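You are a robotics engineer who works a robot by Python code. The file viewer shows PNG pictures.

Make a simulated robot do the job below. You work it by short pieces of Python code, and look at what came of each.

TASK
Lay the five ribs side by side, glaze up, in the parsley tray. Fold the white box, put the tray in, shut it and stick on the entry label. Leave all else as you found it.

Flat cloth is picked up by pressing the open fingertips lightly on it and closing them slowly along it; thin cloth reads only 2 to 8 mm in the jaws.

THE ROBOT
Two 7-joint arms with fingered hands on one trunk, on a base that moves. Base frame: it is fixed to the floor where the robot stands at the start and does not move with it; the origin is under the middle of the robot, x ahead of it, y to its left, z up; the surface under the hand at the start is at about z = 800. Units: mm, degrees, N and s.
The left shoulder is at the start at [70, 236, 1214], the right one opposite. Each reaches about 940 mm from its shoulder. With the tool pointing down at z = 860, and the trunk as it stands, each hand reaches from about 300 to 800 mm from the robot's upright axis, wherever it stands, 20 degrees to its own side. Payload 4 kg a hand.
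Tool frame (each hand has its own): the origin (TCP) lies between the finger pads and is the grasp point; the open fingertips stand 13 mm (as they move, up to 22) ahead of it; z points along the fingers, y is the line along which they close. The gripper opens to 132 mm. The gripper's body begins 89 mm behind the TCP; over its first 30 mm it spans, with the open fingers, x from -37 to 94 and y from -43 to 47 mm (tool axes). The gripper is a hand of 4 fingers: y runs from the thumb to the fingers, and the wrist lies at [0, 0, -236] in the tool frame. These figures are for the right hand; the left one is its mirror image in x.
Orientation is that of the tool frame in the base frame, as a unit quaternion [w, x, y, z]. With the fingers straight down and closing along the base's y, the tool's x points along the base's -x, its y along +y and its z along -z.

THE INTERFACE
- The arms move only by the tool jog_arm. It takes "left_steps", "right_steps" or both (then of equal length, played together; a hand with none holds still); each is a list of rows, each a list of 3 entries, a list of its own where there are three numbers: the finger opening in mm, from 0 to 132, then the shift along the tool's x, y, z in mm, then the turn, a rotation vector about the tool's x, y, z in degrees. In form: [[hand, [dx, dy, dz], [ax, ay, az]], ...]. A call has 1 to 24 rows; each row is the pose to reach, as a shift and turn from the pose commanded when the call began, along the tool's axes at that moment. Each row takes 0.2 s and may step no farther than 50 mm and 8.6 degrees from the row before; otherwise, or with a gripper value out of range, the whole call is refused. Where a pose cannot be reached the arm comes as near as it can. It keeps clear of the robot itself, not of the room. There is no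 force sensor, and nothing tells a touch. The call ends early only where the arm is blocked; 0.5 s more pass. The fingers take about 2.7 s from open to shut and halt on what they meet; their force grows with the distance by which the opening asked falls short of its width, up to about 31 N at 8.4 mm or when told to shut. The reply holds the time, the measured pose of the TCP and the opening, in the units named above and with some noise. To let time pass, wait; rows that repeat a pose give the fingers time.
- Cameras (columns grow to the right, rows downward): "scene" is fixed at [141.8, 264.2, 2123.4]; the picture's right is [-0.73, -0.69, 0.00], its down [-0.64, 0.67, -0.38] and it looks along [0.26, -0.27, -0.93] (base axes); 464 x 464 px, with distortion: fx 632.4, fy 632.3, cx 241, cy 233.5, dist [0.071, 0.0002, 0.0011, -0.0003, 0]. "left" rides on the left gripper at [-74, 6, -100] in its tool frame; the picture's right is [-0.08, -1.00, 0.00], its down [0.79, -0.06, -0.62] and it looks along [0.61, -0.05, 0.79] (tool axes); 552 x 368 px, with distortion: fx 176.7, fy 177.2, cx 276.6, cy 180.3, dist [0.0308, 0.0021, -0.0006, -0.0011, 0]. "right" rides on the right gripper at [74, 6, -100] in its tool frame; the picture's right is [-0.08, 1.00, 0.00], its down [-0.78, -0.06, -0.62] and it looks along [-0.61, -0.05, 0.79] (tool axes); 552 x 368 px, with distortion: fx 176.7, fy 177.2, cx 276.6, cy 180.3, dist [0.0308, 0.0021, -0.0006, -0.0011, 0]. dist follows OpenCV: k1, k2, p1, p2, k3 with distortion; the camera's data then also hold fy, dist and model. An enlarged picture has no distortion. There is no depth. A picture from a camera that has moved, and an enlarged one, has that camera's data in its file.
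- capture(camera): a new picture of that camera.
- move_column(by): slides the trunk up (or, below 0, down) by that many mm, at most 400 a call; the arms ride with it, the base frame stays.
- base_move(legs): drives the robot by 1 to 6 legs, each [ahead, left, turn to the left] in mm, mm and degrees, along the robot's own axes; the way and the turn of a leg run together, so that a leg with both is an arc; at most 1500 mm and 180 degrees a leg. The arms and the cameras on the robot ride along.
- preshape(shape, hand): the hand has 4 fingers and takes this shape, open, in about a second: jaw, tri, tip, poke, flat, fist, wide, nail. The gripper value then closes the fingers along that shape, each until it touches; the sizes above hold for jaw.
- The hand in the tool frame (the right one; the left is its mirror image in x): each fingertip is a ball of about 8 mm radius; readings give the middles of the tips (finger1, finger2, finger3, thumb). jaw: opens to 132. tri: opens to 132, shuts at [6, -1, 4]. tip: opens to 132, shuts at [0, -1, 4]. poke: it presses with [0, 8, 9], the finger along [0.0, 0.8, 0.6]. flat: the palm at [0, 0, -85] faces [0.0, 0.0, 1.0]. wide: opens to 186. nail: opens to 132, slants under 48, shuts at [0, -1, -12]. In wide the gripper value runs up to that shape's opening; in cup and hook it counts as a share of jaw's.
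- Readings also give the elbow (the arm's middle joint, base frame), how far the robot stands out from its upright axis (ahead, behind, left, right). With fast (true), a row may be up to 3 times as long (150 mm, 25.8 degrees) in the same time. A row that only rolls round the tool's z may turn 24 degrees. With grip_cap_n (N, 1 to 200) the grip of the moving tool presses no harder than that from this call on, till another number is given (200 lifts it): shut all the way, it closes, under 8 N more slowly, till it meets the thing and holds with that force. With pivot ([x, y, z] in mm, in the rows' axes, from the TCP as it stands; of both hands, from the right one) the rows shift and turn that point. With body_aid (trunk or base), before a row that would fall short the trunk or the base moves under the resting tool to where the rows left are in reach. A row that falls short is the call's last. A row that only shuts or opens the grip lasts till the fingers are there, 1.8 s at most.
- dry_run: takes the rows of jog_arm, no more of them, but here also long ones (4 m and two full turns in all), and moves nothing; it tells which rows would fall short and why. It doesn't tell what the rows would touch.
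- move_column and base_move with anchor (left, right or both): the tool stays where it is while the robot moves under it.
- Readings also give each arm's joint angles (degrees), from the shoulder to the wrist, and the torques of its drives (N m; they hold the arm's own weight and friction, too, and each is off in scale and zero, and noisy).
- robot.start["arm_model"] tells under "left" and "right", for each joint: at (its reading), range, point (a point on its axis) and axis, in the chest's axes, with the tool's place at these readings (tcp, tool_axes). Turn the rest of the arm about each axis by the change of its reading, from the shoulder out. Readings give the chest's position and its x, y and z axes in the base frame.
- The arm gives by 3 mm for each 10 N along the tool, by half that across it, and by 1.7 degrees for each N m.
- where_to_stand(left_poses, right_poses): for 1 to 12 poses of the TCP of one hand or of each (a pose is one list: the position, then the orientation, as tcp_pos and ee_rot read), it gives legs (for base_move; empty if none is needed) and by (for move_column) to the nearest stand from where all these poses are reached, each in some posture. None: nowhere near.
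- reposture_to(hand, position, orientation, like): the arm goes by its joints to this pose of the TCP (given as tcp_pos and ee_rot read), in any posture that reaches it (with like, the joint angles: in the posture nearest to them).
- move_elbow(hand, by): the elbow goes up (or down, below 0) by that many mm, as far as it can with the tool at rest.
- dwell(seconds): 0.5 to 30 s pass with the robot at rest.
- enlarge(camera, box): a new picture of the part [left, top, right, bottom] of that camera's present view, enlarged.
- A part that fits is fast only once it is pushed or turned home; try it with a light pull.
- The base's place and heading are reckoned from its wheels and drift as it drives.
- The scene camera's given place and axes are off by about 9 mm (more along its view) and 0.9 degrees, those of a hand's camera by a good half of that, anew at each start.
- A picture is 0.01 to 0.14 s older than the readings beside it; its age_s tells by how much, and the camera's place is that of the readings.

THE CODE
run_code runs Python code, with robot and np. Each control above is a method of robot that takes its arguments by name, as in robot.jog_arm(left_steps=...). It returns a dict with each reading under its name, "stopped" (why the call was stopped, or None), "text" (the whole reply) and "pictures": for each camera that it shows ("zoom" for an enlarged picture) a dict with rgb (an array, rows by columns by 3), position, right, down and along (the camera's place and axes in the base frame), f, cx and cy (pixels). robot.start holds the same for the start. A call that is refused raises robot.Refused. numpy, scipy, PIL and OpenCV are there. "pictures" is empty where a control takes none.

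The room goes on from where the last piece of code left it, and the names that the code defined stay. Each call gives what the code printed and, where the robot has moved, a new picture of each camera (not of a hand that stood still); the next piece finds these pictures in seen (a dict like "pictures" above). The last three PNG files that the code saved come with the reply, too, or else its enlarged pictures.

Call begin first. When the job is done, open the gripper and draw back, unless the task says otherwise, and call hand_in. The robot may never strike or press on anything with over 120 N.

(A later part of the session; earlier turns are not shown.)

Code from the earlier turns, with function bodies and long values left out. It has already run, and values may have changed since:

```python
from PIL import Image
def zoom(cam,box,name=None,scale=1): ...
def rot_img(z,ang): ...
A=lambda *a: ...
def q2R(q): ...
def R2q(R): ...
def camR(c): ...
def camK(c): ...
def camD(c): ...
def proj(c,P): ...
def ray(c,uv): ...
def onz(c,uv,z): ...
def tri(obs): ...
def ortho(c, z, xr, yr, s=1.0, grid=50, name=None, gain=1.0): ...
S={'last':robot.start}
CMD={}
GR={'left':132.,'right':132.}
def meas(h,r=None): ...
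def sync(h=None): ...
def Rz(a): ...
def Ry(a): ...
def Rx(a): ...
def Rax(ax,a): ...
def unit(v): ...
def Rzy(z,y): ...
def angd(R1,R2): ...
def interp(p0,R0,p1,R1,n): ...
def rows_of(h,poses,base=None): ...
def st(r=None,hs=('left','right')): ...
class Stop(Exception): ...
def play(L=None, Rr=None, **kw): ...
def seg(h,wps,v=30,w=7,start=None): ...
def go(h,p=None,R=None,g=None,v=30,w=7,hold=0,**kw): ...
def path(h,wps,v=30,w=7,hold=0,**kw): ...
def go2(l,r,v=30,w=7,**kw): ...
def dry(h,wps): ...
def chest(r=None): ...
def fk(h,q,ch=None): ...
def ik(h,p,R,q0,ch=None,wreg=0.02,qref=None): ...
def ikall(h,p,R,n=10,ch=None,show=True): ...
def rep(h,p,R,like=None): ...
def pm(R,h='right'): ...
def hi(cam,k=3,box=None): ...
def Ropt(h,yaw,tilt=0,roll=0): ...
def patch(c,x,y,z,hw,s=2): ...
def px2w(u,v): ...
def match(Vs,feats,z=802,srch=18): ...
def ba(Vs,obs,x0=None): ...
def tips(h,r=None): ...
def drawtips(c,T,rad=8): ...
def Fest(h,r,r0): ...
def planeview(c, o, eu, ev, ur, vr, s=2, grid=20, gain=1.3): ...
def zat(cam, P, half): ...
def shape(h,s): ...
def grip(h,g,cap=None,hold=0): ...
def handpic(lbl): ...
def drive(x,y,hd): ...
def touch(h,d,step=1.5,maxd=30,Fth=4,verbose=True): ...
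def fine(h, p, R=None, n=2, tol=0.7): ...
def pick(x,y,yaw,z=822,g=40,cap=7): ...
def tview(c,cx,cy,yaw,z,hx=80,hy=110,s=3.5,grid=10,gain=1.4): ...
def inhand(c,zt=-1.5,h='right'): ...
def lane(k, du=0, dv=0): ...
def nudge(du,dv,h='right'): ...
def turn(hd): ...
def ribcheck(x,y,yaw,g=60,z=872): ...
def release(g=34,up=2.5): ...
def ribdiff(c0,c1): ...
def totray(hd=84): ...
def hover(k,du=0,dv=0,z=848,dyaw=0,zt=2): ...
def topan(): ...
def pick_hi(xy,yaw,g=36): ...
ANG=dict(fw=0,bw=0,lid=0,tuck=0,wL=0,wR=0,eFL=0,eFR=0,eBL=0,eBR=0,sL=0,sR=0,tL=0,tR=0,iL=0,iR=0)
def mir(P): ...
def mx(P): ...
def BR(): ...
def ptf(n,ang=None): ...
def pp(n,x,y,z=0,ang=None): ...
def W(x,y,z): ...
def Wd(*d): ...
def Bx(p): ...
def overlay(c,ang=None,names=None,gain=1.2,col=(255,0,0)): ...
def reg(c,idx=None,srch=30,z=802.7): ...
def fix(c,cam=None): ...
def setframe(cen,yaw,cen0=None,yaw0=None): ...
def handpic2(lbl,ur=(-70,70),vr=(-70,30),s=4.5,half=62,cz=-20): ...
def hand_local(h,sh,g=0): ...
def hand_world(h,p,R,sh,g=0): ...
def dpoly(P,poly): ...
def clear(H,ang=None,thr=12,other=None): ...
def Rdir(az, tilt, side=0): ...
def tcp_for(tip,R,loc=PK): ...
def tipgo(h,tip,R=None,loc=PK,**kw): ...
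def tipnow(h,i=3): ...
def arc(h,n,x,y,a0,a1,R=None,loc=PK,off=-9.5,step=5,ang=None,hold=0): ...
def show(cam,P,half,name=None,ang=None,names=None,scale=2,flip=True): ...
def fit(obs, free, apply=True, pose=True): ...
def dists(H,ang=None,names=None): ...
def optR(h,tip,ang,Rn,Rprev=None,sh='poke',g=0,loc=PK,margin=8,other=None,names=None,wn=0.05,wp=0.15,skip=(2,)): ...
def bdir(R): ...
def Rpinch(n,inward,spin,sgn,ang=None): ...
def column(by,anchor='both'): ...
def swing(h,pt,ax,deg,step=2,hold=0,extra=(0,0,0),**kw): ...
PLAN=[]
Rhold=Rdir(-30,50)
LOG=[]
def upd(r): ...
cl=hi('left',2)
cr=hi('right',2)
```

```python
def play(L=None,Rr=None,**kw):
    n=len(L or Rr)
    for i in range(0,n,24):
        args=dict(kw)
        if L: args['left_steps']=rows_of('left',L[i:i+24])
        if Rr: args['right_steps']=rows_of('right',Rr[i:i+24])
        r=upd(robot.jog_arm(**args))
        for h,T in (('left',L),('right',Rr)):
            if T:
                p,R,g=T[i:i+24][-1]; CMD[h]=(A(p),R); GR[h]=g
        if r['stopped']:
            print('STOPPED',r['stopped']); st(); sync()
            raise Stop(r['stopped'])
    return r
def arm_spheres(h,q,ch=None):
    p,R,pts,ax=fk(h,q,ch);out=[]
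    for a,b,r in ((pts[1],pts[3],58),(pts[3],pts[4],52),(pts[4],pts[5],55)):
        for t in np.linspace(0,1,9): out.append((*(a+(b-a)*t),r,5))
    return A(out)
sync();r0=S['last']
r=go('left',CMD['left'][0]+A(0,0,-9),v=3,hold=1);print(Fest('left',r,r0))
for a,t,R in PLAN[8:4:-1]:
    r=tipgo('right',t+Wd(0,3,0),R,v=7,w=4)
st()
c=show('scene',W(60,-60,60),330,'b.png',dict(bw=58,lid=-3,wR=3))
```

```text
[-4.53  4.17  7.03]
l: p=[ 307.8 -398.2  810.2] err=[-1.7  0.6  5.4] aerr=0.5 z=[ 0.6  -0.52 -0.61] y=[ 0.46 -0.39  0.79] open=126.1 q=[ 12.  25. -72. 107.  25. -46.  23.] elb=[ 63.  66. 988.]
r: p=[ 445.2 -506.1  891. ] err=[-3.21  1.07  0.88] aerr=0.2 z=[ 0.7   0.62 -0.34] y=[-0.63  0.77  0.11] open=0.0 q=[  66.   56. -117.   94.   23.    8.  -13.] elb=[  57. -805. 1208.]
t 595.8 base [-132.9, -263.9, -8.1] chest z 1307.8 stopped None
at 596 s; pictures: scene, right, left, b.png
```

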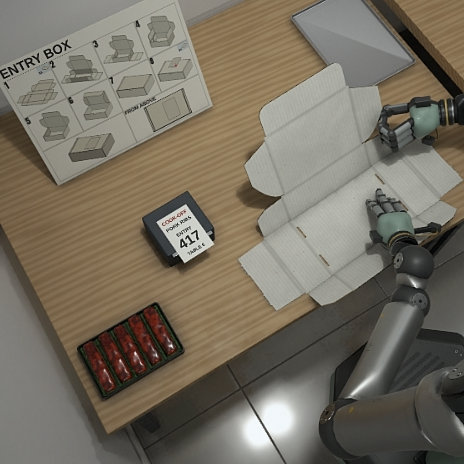

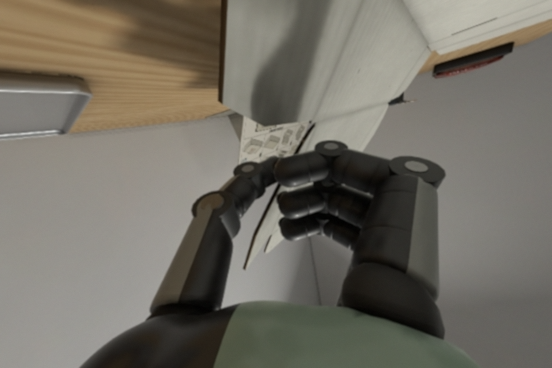

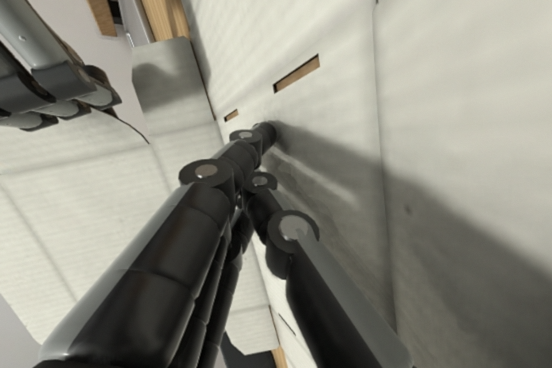

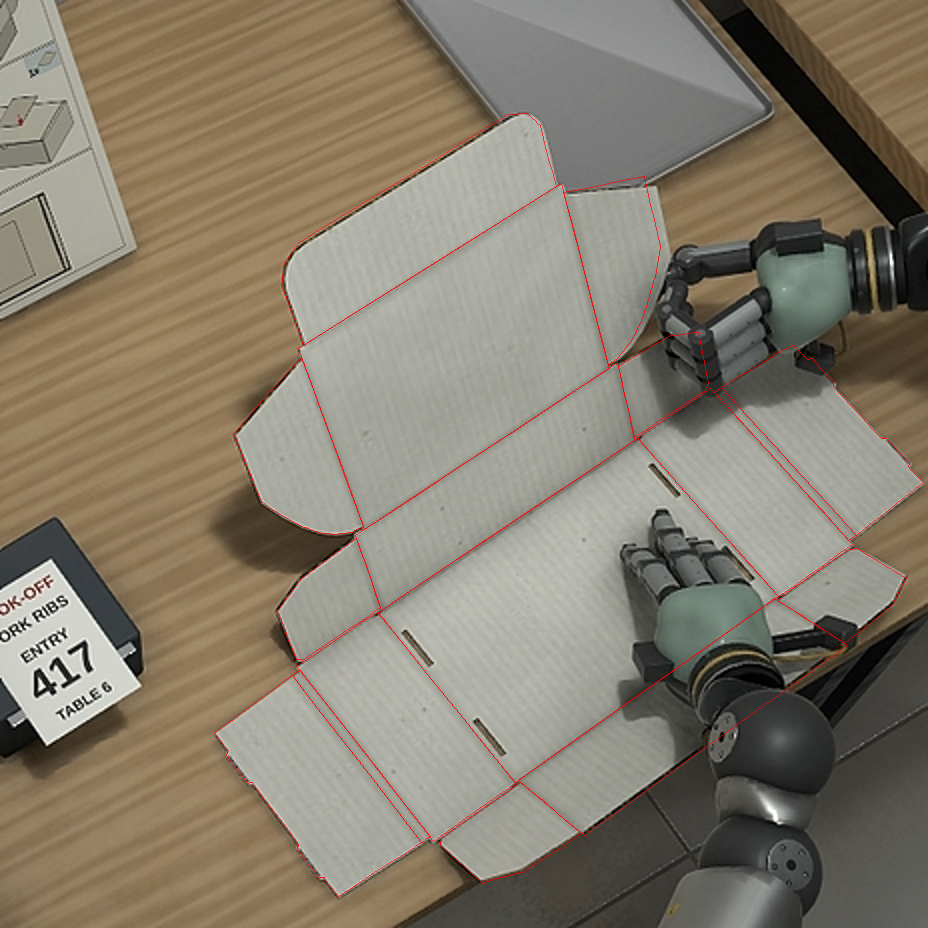

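```python
for a,t,R in PLAN[4:2:-1]:
    r=tipgo('right',t+Wd(0,3,0),R,v=7,w=4,hold=1)
    if a==45: show('scene',W(60,-60,60),330,'a.png',dict(bw=48,lid=-3,wR=3))
c=show('scene',W(60,-60,60),330,'b.png',dict(bw=40,lid=-3,wR=3))
```

```text
at 599 s; pictures: scene, right, a.png, b.png
```

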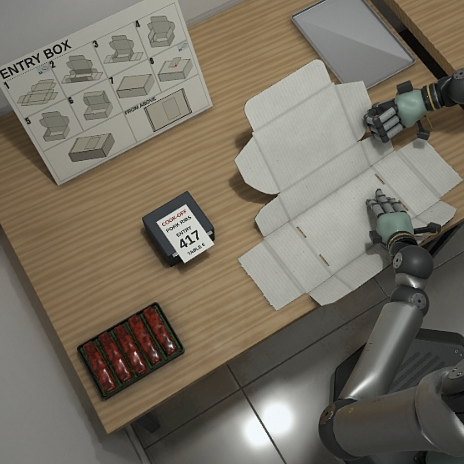

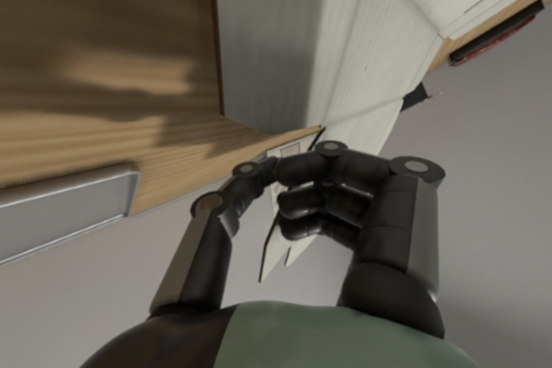

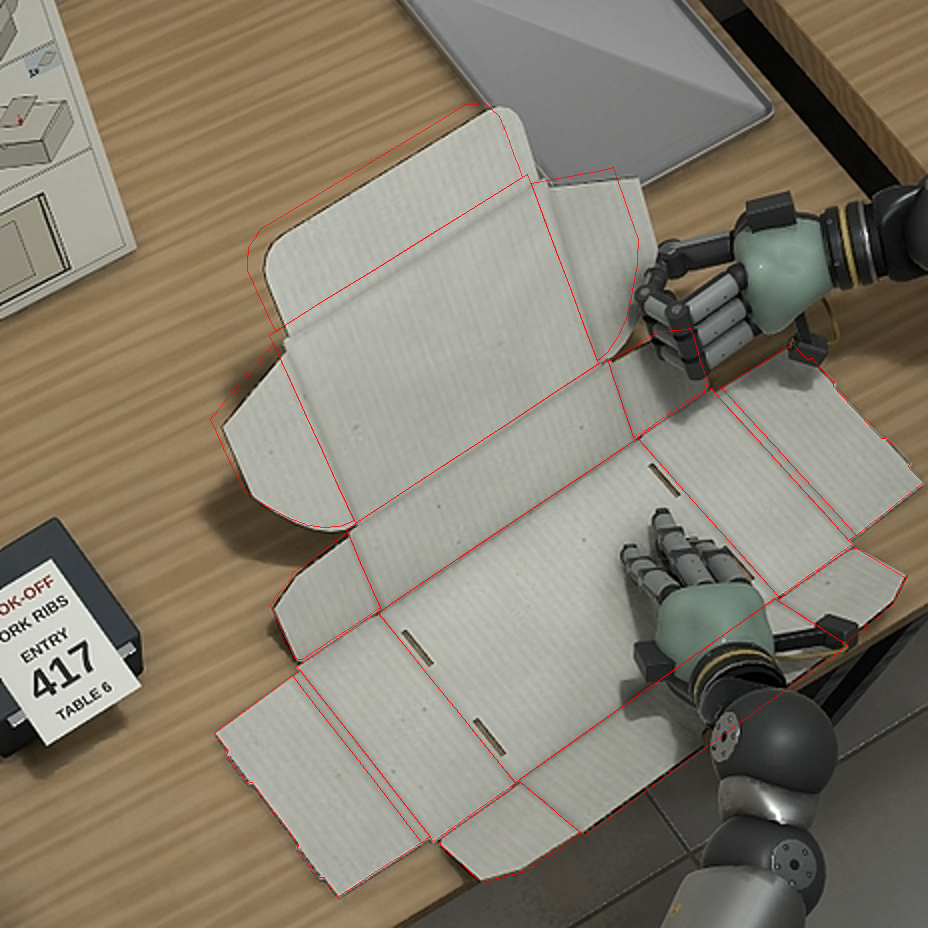

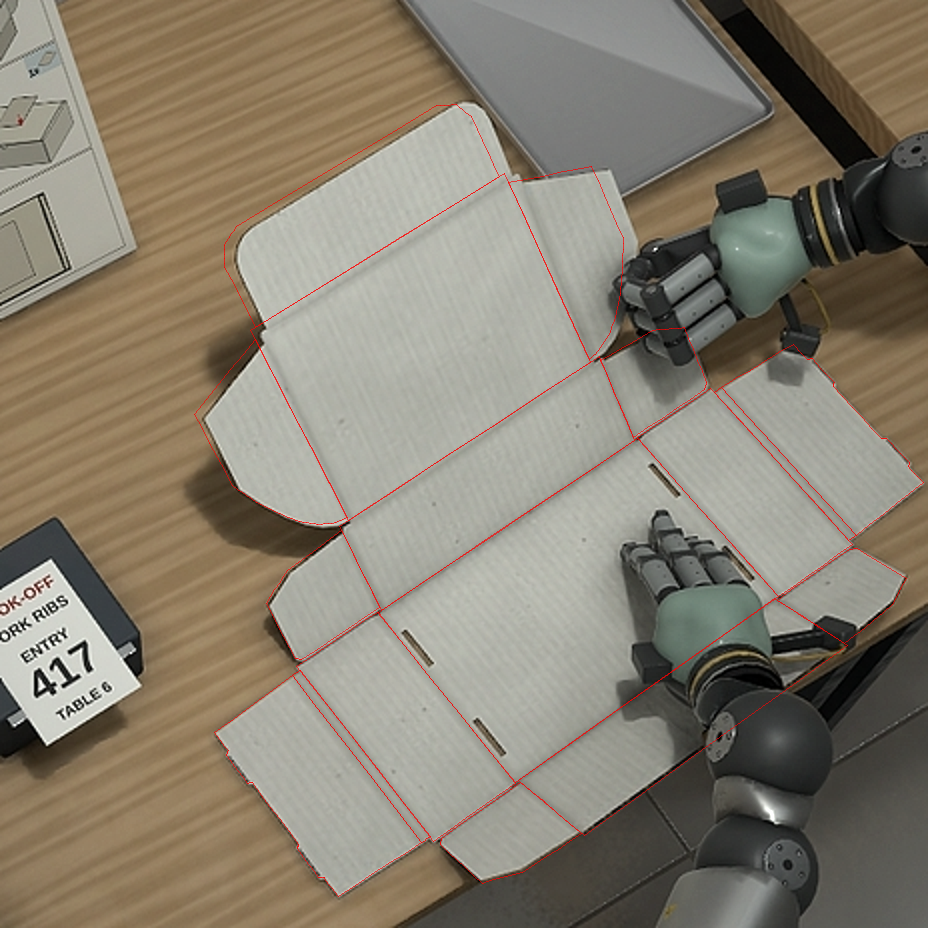

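```python
a,t,R=PLAN[4];tipgo('right',(t+PLAN[3][1])/2+Wd(0,3,0),R,v=7,w=4)
go('right',CMD['right'][0]+Wd(-5,-25,4),v=6);go('right',CMD['right'][0]+Wd(0,-25,20),v=10,hold=2);st(hs=['right'])
c=show('scene',W(60,-60,60),330,'b.png',dict(bw=50,lid=-3))
```

```text
r: p=[ 450.8 -559.2  893.7] err=[-3.48 -0.03 -1.65] aerr=0.3 z=[ 0.65  0.63 -0.43] y=[-0.58  0.77  0.27] open=0.0 q=[  70.   59. -115.   90.   12.   16.   -3.] elb=[  44. -813. 1227.]
t 603.5 base [-132.9, -263.9, -8.1] chest z 1307.6 stopped None
at 603 s; pictures: scene, right, left, b.png
```

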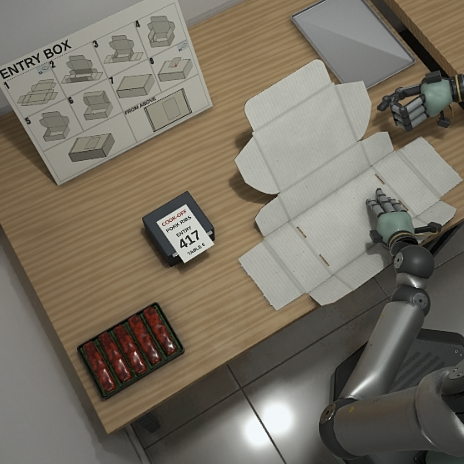

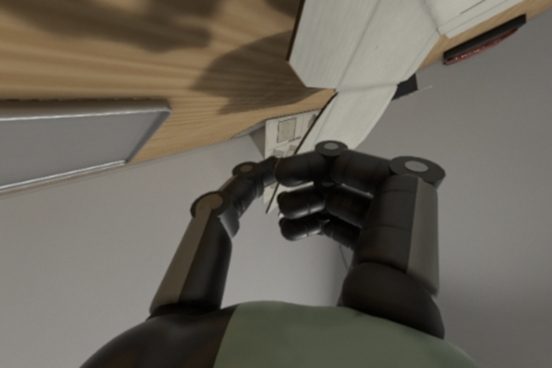

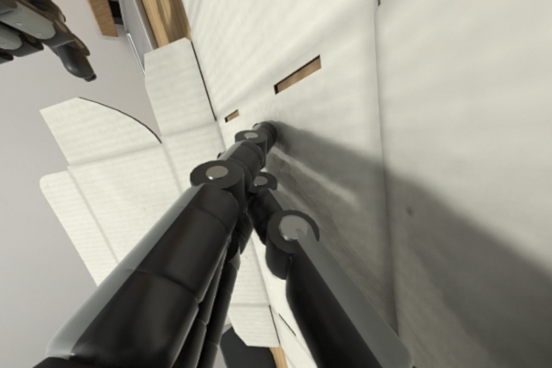

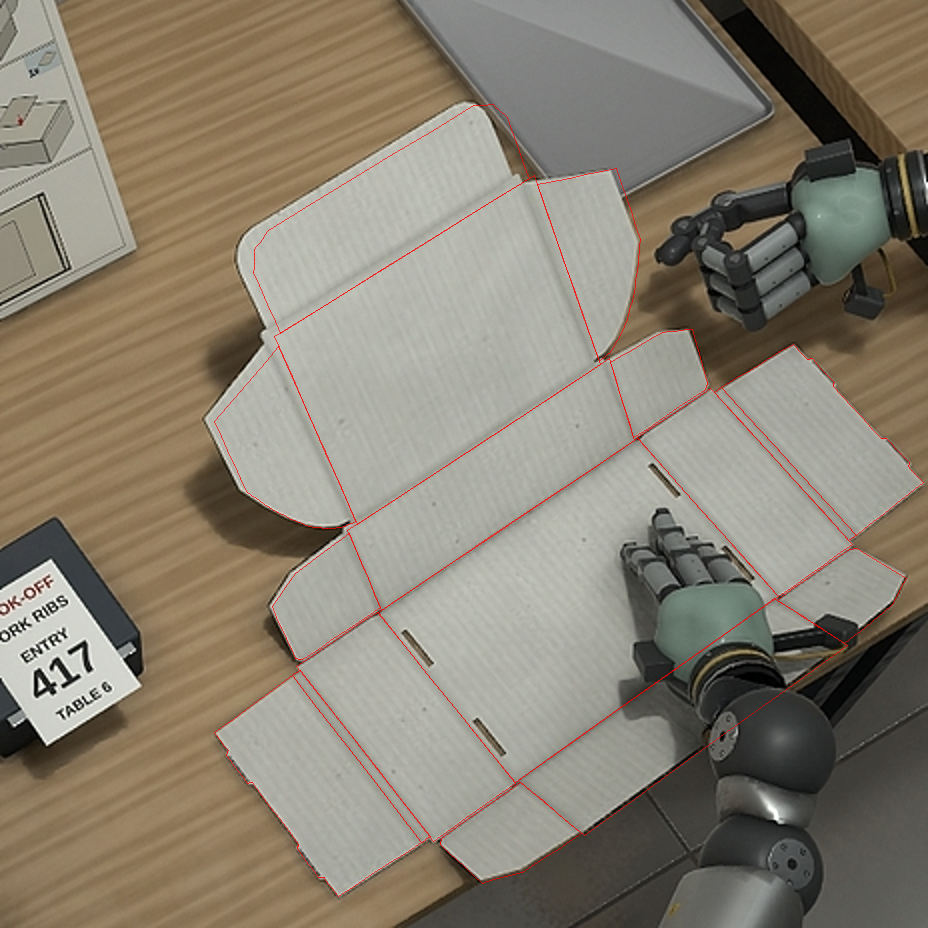

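```python
ANG.update(bw=44,lid=-3,wR=3)
def armclear(h,poses,q0=None):
    q=A(q0 if q0 is not None else S['last'][h+'_joint angles']);out=[]
    for p,R in poses:
        q,e,m=ik(h,p,R,q,qref=q.copy());H=arm_spheres(h,q)
        d1=(np.hypot(np.hypot(H[:,0]-268,H[:,1]+862),np.maximum(H[:,2]-1110,0))-25-H[:,3]).min()
        s=(H[:,0]-655)*0.255+(H[:,1]+856)*0.967;s2=(H[:,0]-118)*0.967-(H[:,1]+692)*0.255
        d2=(np.sqrt(np.maximum(s,0)**2+np.minimum(s2+15,0)**2+np.maximum(H[:,2]-858,0)**2)-H[:,3]).min()
        d3=dists(H).min()
        out.append(f'q={q.round(0)} e={e:.0f} m={m:.0f} skewer={d1:.0f} table2={d2:.0f} box/table={d3:.0f}')
    return out
def fork(n,x,y,inward,spin,sgn,g,ang,side):
    # side=-1: the thumb touches; +1: the fingers touch
    R=Rpinch(n,inward,spin,sgn,ang);Rn,_=ptf(n,ang)
    p=pp(n,x,y,0,ang)-R[:,2]*4-R[:,1]*side*(g/2-1)
    return p,R
Hh=hand_world('left',*meas('left'),'flat');FP=[]
for a in (44,60,75,90,105,120,130):
    ang=dict(bw=a,lid=-3 if a<50 else 3)
    p,R=fork('lid',172,-100,(0,1),30,1,22,ang,-1);FP.append((p,R))
    print(a,Bx(p),bdir(R),clear(hand_world('right',p,R,'jaw',22),ang,other=Hh,thr=6),'|',clear(Hh,ang,thr=15))
print('\n'.join(armclear('right',FP)))
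print(dry('right',FP)[:200])
```

```text
44 [ 141.49 -103.46   74.06] z=[-0.38  0.87 -0.33] y=[-0.66 -0.    0.75] lid/ttip:1 wR/ttip:5 wR/palm:-4 hands ftip-ftip:109 | base/ftip:7 base/ttip:13 fw/palm:12 table/ftip:9
60 [ 116.24 -103.46   88.94] z=[-0.23  0.87 -0.45] y=[-0.89 -0.    0.45] lid/ttip:1 wR/ttip:5 wR/palm:-4 hands ftip-ftip:94 | base/ftip:7 base/ttip:13 fw/palm:12 table/ftip:9
75 [  92.21 -103.46   95.72] z=[-0.1   0.87 -0.49] y=[-0.98  0.    0.21] lid/ttip:1 wR/ttip:5 wR/palm:-4 hands ftip-ftip:80 | base/ftip:7 base/ttip:13 fw/palm:12 table/ftip:9
90 [  67.26 -103.46   96.04] z=[ 0.03  0.87 -0.5 ] y=[-1.    0.   -0.05] lid/ttip:1 wR/ttip:5 wR/palm:-4 hands finger-ftip:62 | base/ftip:7 base/ttip:13 fw/palm:12 table/ftip:9
105 [  43.07 -103.46   89.9 ] z=[ 0.15  0.87 -0.48] y=[-0.95  0.   -0.31] lid/ttip:1 wR/ttip:5 wR/palm:-4 hands ftip-ftip:42 | base/ftip:7 base/ttip:13 fw/palm:12 table/ftip:9
120 [  21.29 -103.46   77.7 ] z=[ 0.27  0.87 -0.42] y=[-0.84  0.   -0.54] lid/ttip:1 wR/ttip:5 wR/palm:-4 hands finger-finger:21 | base/ftip:7 base/ttip:13 fw/palm:12 table/ftip:9
130 [   8.86 -103.46   66.6 ] z=[ 0.34  0.87 -0.37] y=[-0.73  0.   -0.68] lid/ttip:1 wR/ttip:5 wR/palm:-4 hands ftip-finger:5 | base/ftip:7 base/ttip:13 fw/palm:12 table/ftip:9
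q=[  63.   12. -118.   10.    0.   96.   15.] e=12 m=8 skewer=155 table2=110 box/table=83
q=[  77.   28. -137.   51.   32.   66.   21.] e=0 m=10 skewer=88 table2=125 box/table=100
q=[  88.   34. -147.   72.   28.   48.    1.] e=0 m=0 skewer=77 table2=140 box/table=129
q=[  91.   41. -147.   87.   22.   35.  -21.] e=0 m=0 skewer=76 table2=140 box/table=157
q=[  90.   46. -147.   96.   23.   23.  -41.] e=0 m=0 skewer=84 table2=128 box/table=147
q=[  85.   49. -147.  101.   29.   15.  -59.] e=0 m=0 skewer=101 table2=104 box/table=122
q=[  79.   49. -147.  101.   37.   12.  -71.] e=0 m=0 skewer=114 table2=81 box/table=98
right hand would fall short: row 1 (row 1: the arm is stretched; short by 7.0 mm and 4.0 degrees; another posture of the arm reaches the last pose; with body_aid the robot looks for a place from which
at 603 s; pictures: scene
```

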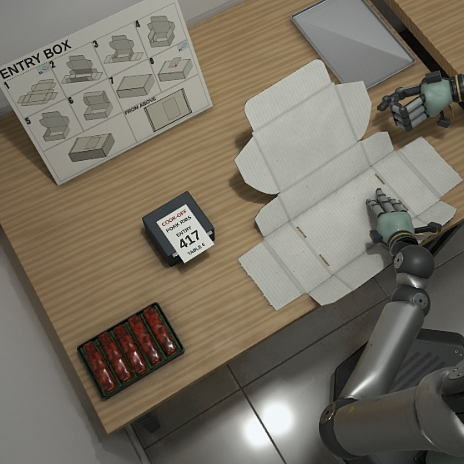

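```python
go('left',CMD['left'][0]+A(0,0,16),v=5)
FL=A(0,9,14);go('left',tcp_for(W(-12,-45,17),Rhold,FL),Rhold,hold=1)
print(touch('left',(0,0,-1),step=3,maxd=24,Fth=15,verbose=False))
Hh=hand_world('left',*meas('left'),'flat');FP=[];FA=(44,52,60,68,75,82,90,98,105,112,118,124,130)
for a in FA:
    ang=dict(bw=a,lid=-3 if a<50 else 3)
    p,R=fork('lid',174,-107,(0,1),np.interp(a,[44,75],[10,27]),1,22,ang,-1);FP.append((p,R))
    if a in (44,75,105,130): print(a,Bx(p),bdir(R),clear(hand_world('right',p,R,'jaw',22),ang,other=Hh,thr=6),'|',clear(Hh,ang,thr=15))
p0,R0=FP[0];pre=[(p0-R0[:,2]*d,R0) for d in (95,50)]
print('\n'.join(armclear('right',pre+FP[::3])))
print(dry('right',pre+FP)[:200])
```

```text
[ 305.  -368.4  806.6]
44 [ 142.01 -110.94   74.52] z=[-0.13  0.98 -0.11] y=[-0.66 -0.    0.75] lid/ttip:1 wR/ttip:1 hands ftip-ftip:130 | base/ftip:3 base/ttip:9 base/thumb:13 fw/thumb:12 fw/palm:8 table/ftip:5
75 [  92.59 -110.56   97.49] z=[-0.09  0.89 -0.44] y=[-0.98  0.    0.21] lid/ttip:1 wR/ttip:1 hands ftip-ftip:103 | base/ftip:3 base/ttip:9 base/thumb:13 fw/thumb:12 fw/palm:8 table/ftip:5
105 [  42.51 -110.56   91.63] z=[ 0.14  0.89 -0.43] y=[-0.95 -0.   -0.31] lid/ttip:1 wR/ttip:1 hands ftip-ftip:69 | base/ftip:3 base/ttip:9 base/thumb:13 fw/thumb:12 fw/palm:8 table/ftip:5
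130 [   7.62 -110.56   67.93] z=[ 0.31  0.89 -0.33] y=[-0.73  0.   -0.68] lid/ttip:1 wR/ttip:1 hands ftip-finger:36 | base/ftip:3 base/ttip:9 base/thumb:13 fw/thumb:12 fw/palm:8 table/ftip:5
q=[ 56.  23. -99.  10.   0.  99.  12.] e=14 m=8 skewer=49 table2=14 box/table=71
q=[ 56.  19. -99.  10.   0.  97.  12.] e=7 m=8 skewer=84 table2=14 box/table=59
q=[ 55.  15. -99.  10.   0.  95.  12.] e=1 m=8 skewer=123 table2=44 box/table=47
q=[  74.   39. -120.   64.    4.   61.  -11.] e=0 m=27 skewer=64 table2=106 box/table=125
q=[  82.   48. -129.   86.    6.   39.  -32.] e=0 m=18 skewer=64 table2=125 box/table=150
q=[  80.   54. -133.   98.   16.   25.  -55.] e=0 m=14 skewer=87 table2=105 box/table=129
q=[  72.   55. -135.  100.   29.   19.  -75.] e=0 m=12 skewer=117 table2=71 box/table=91
right hand would fall short: row 1, 2 (row 1: the arm is stretched; short by 2.0 mm and 5.0 degrees; another posture of the arm reaches the last pose; with body_aid the robot looks for a place from wh
at 611 s; pictures: scene, left
```

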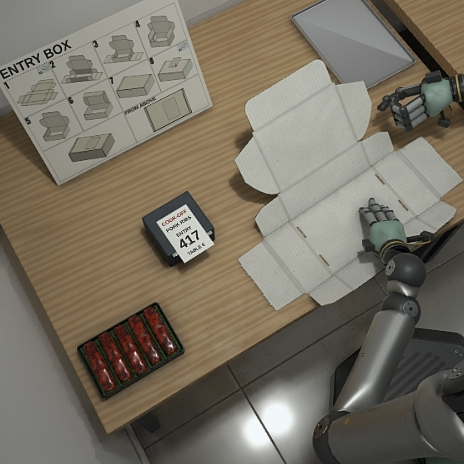

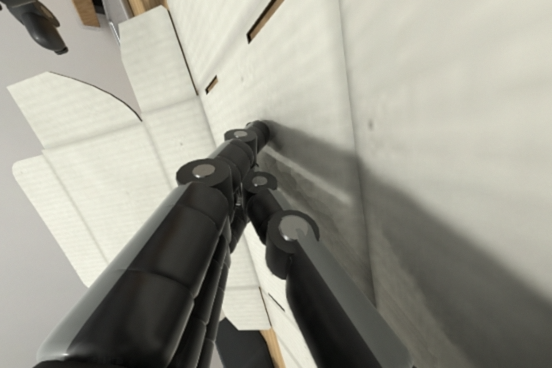

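```python
TH22=A(0,-20,3.5)
def fork2(n,x,y,inward,spin,lean,ang,sgn=1,loc=TH22,off=-9.5):
    R=Rpinch(n,inward,spin,sgn,ang)@Rx(lean)
    return tcp_for(pp(n,x,y,off,ang),R,loc),R
FP=[]
for a in FA:
    ang=dict(bw=a,lid=-3 if a<50 else 3)
    p,R=fork2('lid',174,-115,(0,1),np.interp(a,[44,75],[12,27]),np.interp(a,[44,90],[25,0]),ang);FP.append((p,R))
    if a in (44,60,75,105,130): print(a,Bx(p),bdir(R),clear(hand_world('right',p,R,'jaw',22),ang,other=Hh,thr=6))
p0,R0=FP[0];din=ptf('lid')[0]@Rz(12)@A(0,1,0);nin=ptf('lid')[0][:,2];pre=[(p0-din*d-nin*7,R0) for d in (70,35,0)]
for p,R in pre: print(clear(hand_world('right',p,R,'jaw',22),thr=8))
print('\n'.join(armclear('right',pre+FP[::3])))
print(dry('right',pre+FP)[:200])
```

```text
44 [ 140.59 -109.84   73.42] z=[ 0.14  0.89 -0.44] y=[-0.66  0.41  0.63] lid/ttip:1 wR/ttip:0 wR/thumb:1 hands ftip-ftip:124
60 [ 115.29 -112.88   88.57] z=[ 0.1   0.9  -0.42] y=[-0.9   0.26  0.35] lid/ttip:1 wR/ttip:0 wR/thumb:4 hands finger-ftip:110
75 [  91.5  -115.56   96.16] z=[ 0.05  0.88 -0.47] y=[-0.98  0.13  0.14] lid/ttip:1 wR/ttip:0 hands ftip-ftip:101
105 [  42.1  -118.12   91.26] z=[ 0.14  0.89 -0.43] y=[-0.95 -0.   -0.31] lid/ttip:1 wR/ttip:0 hands ftip-ftip:74
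130 [   7.41 -118.12   67.43] z=[ 0.31  0.89 -0.33] y=[-0.73  0.   -0.68] lid/ttip:1 wR/ttip:0 hands ftip-finger:42
wR/ftip:7

lid/ttip:8 wR/ttip:7
q=[  71.   45. -114.   63.    0.   51.   14.] e=0 m=33 skewer=27 table2=77 box/table=127
q=[  70.   44. -113.   66.    0.   46.   14.] e=0 m=34 skewer=47 table2=87 box/table=123
q=[  70.   42. -113.   69.    0.   42.   15.] e=0 m=34 skewer=66 table2=104 box/table=118
q=[  70.   43. -113.   71.    0.   41.   15.] e=0 m=34 skewer=64 table2=107 box/table=123
q=[  77.   46. -123.   79.    6.   41.  -12.] e=0 m=24 skewer=59 table2=117 box/table=142
q=[  83.   48. -131.   86.    8.   40.  -32.] e=0 m=16 skewer=61 table2=121 box/table=150
q=[  81.   54. -135.   97.   18.   26.  -55.] e=0 m=12 skewer=85 table2=100 box/table=128
q=[  73.   55. -137.   99.   30.   20.  -74.] e=0 m=10 skewer=115 table2=66 box/table=91
every row is in reach
right fingertips at the last pose, as now bent (base frame): [[311.0, -496.0, 856.0], [299.0, -483.0, 871.0], [287.0, -470.0, 886.0], [324.0, -455.0, 867.0]]
at 611 s; pictures: scene
```

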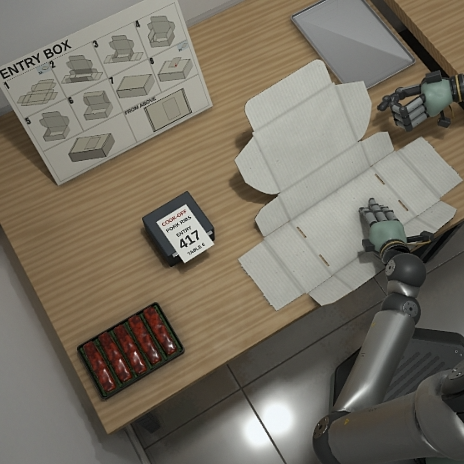

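```python
shape('right','jaw');grip('right',24,cap=200,hold=4);print(S['last']['right_fingertips'])
go('right',p0-din*60-nin*7,R0,v=10,w=4,hold=1);st(hs=['right'])
c2=show('right',pp('lid',174,-140),90,'a.png')
go('right',p0-din*0-nin*7,R0,v=8,hold=1);st(hs=['right'])
c2=show('right',pp('lid',174,-130),90,'b.png')
```

```text
[[23.1, 19.7, 5.5], [-0.5, 20.3, 5.1], [-22.9, 19.2, 4.0], [0.6, -22.5, 3.1]]
r: p=[ 457.6 -534.   876.3] err=[-2.45 -0.56 -0.62] aerr=0.2 z=[ 0.3   0.85 -0.44] y=[-0.57  0.53  0.63] open=25.1 q=[  71.   46. -115.   66.    2.   48.   15.] elb=[ 113. -770. 1211.]
t 617.8 base [-132.9, -263.9, -8.1] chest z 1307.8 stopped None
r: p=[ 459.4 -473.8  868.8] err=[-2.22  0.22  0.06] aerr=0.3 z=[ 0.3   0.85 -0.44] y=[-0.57  0.53  0.63] open=25.1 q=[  70.   43. -113.   71.    1.   41.   15.] elb=[ 121. -758. 1205.]
t 620.1 base [-132.9, -263.9, -8.1] chest z 1307.8 stopped None
at 620 s; pictures: scene, right, a.png, b.png
```

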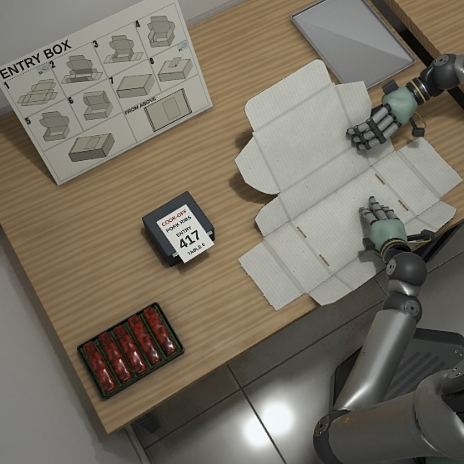

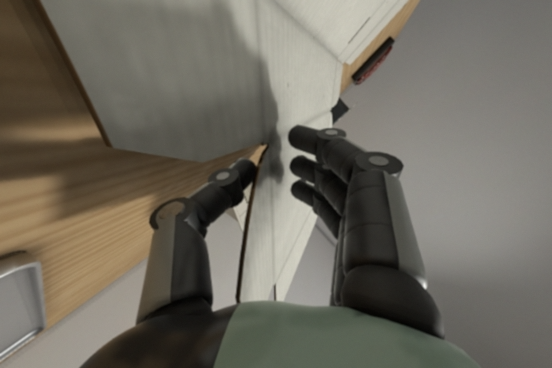

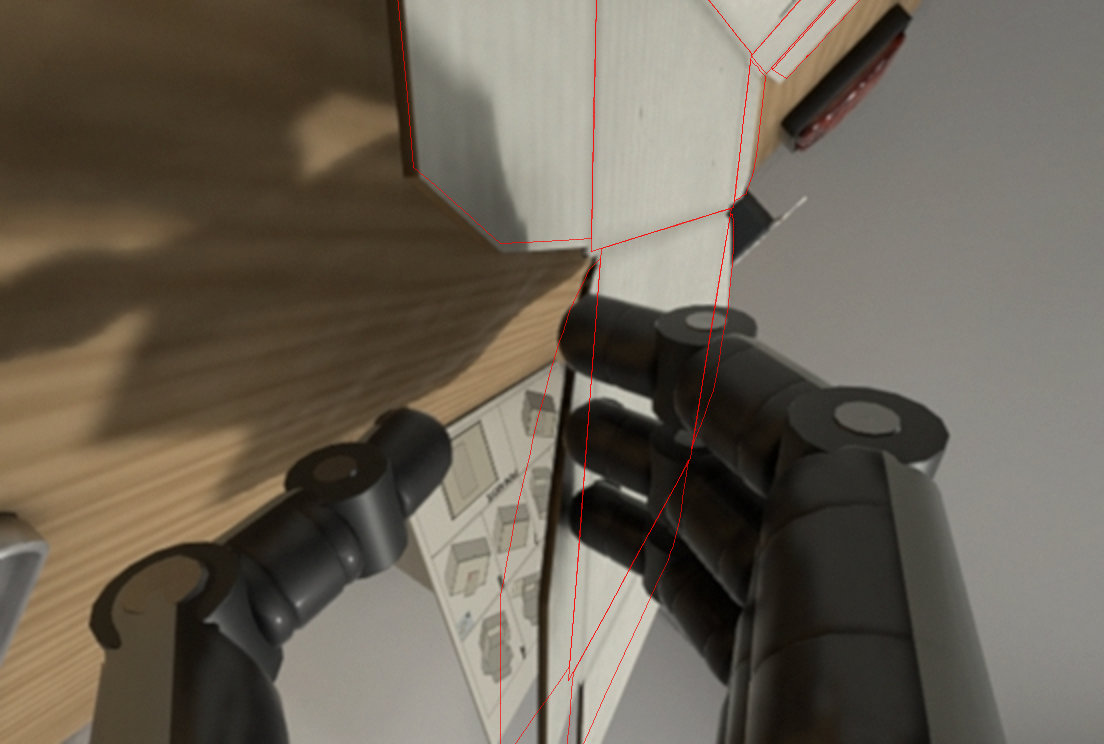

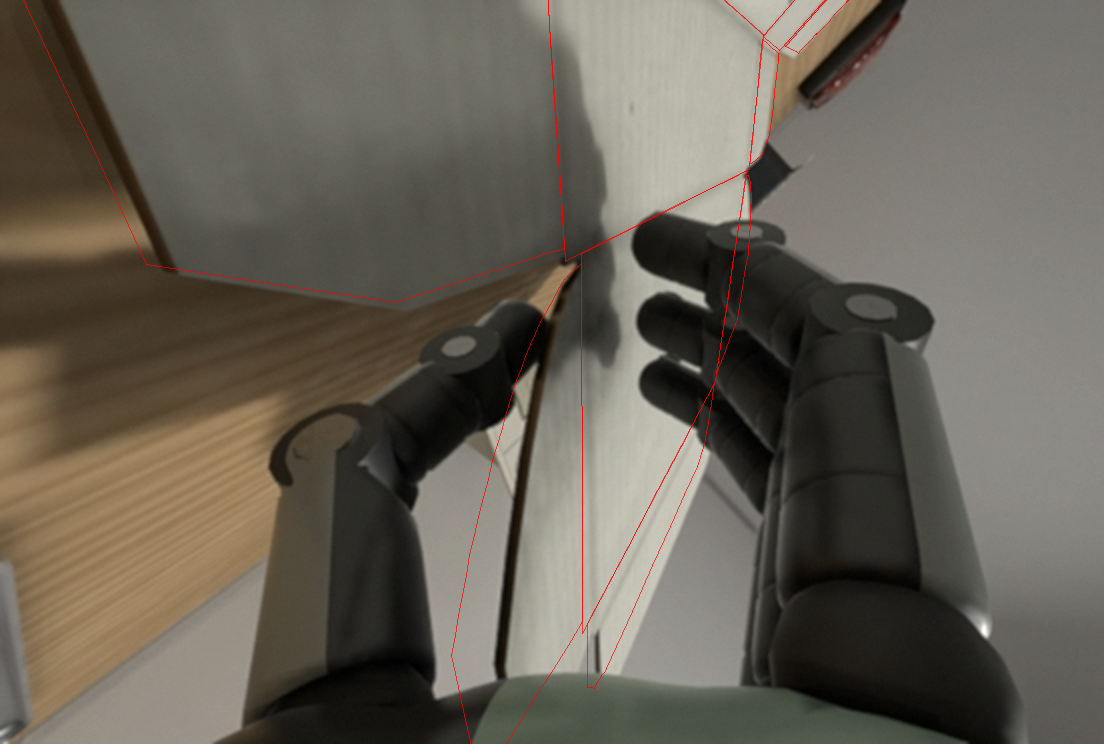

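```python
r0=S['last']
for a,(p,R) in zip(FA[:9],FP[:9]):
    r=go('right',p,R,v=7,w=4);print(a,(meas('right')[0]-p).round(1),A(r['right_elbow']),Fest('left',r,r0))
c=show('scene',W(40,-30,80),330,'a.png',dict(bw=105,lid=3,wR=12))
```

```text
44 [-2.3 -1.7 -0.1] [ 119.3 -761.6 1204.7] [ 1.   -0.02 -0.58]
52 [-3.3 -1.4 -0.2] [ 109.3 -770.  1209.4] [ 1.49 -1.9  -1.28]
60 [-3.2 -1.9 -0.4] [ 112.5 -770.  1223.3] [ 0.98 -0.8   0.  ]
68 [-2.4 -1.9 -0. ] [ 113.6 -774.8 1238. ] [-0.73  1.    1.24]
75 [-2.6 -1.8 -1.4] [ 109.9 -782.5 1248.7] [ 0.97 -2.39 -1.67]
82 [-1.5 -1.9  0.9] [ 102.9 -785.7 1251.1] [ 0.53 -0.47 -1.32]
90 [-2.2 -1.5 -0. ] [  97.8 -791.6 1248.9] [ 0.64 -1.29 -0.91]
98 [-2.3 -0.8 -0. ] [  79.4 -803.7 1246. ] [-0.34 -0.37 -0.94]
105 [-2.5 -2.4  0.1] [  65.6 -806.6 1239.1] [ 1.11 -1.37 -1.51]
at 629 s; pictures: scene, right, left, a.png
```

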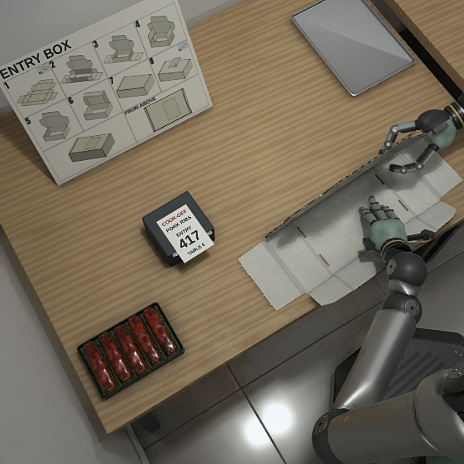

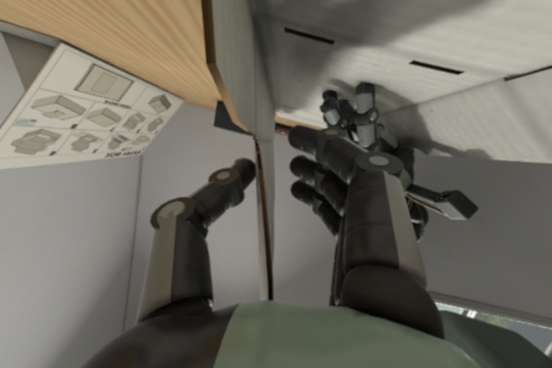

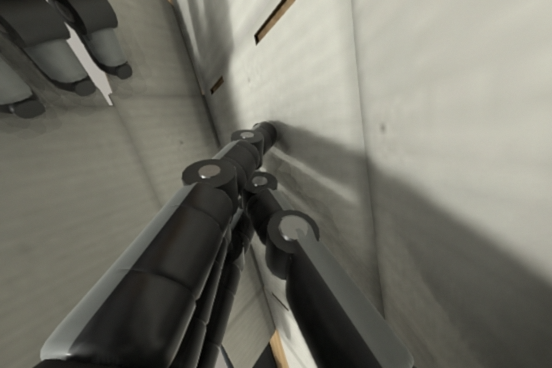

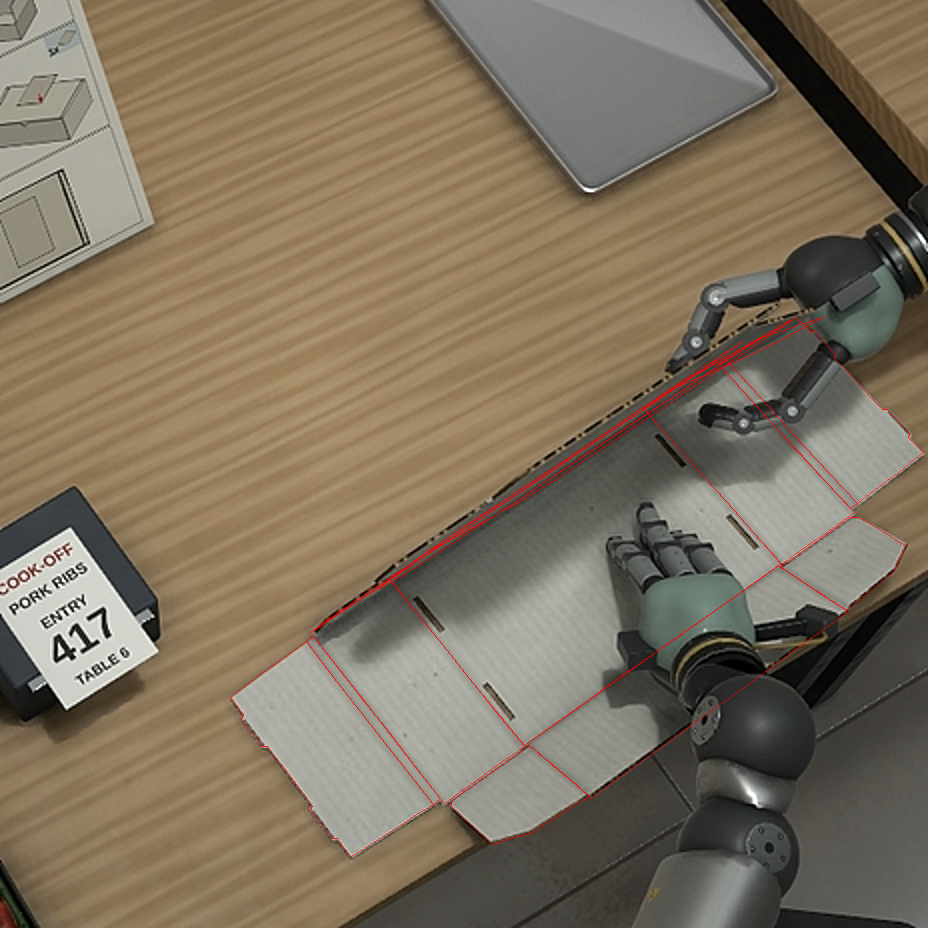

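```python
def backpose(a,off=-9.5):
    return fork2('lid',174,-115,(0,1),27,np.interp(a,[44,90],[25,0]),dict(bw=a,lid=2),off=off)
for a in (112,118,123,127):
    p,R=backpose(a);r=go('right',p,R,v=7,w=4);print(a,(meas('right')[0]-p).round(1),A(r['right_elbow']),Fest('left',r,r0))
ims=[np.array(overlay(zat('scene',W(40,-30,80),330),dict(bw=127,lid=2)))]
for a in (115,105,97,90,84):
    p,R=backpose(a);r=go('right',p,R,v=7,w=4,hold=1)
    ims.append(np.array(overlay(zat('scene',W(40,-30,80),330),dict(bw=a,lid=0))))
Image.fromarray(np.vstack([np.hstack(ims[:3]),np.hstack(ims[3:])])).save('a.png')
```

```text
112 [-2.3 -0.7 -0.4] [  55.2 -812.8 1236.8] [-0.4  -0.06 -0.03]
118 [-1.4 -2.   0.6] [  49.6 -813.7 1231.8] [ 1.24 -2.64 -1.88]
123 [-3.  -1.1 -0.1] [  35.2 -813.6 1218.5] [-0.63 -0.54  0.17]
127 [-1.3 -1.4  0.5] [  31.1 -815.5 1214.1] [-0.49  1.09  1.76]
at 639 s; pictures: scene, right, left, a.png
```

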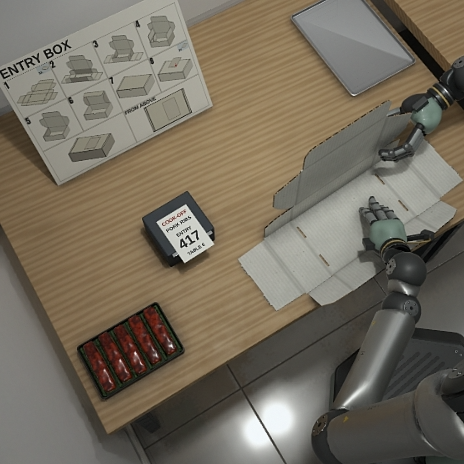

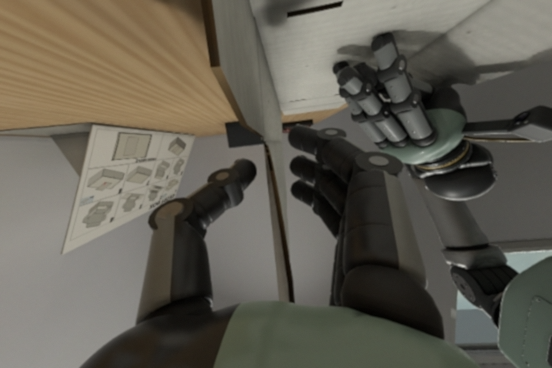

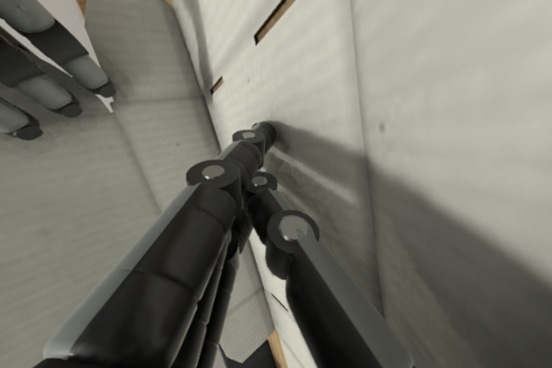

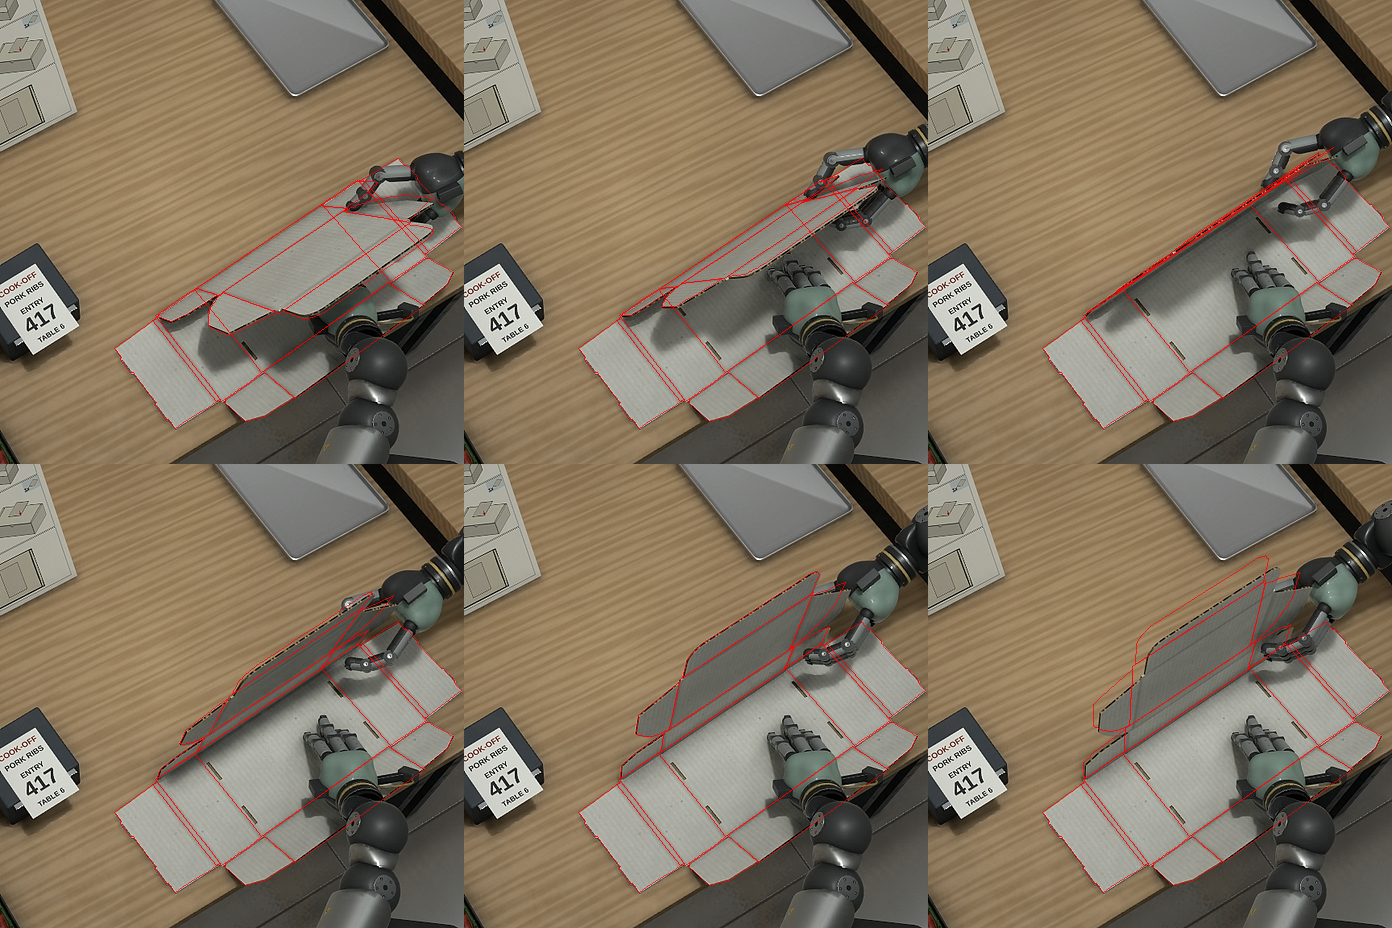

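```python
ANG.update(bw=89,lid=0,wR=8)
ims=[np.array(overlay(zat('scene',W(60,0,120),220)))]
upd(robot.dwell(seconds=20))
ims.append(np.array(overlay(zat('scene',W(60,0,120),220))))
Image.fromarray(np.hstack(ims)).resize((1600,800),Image.BICUBIC).save('a.png')
```

```text
at 659 s; pictures: scene, left, a.png
```

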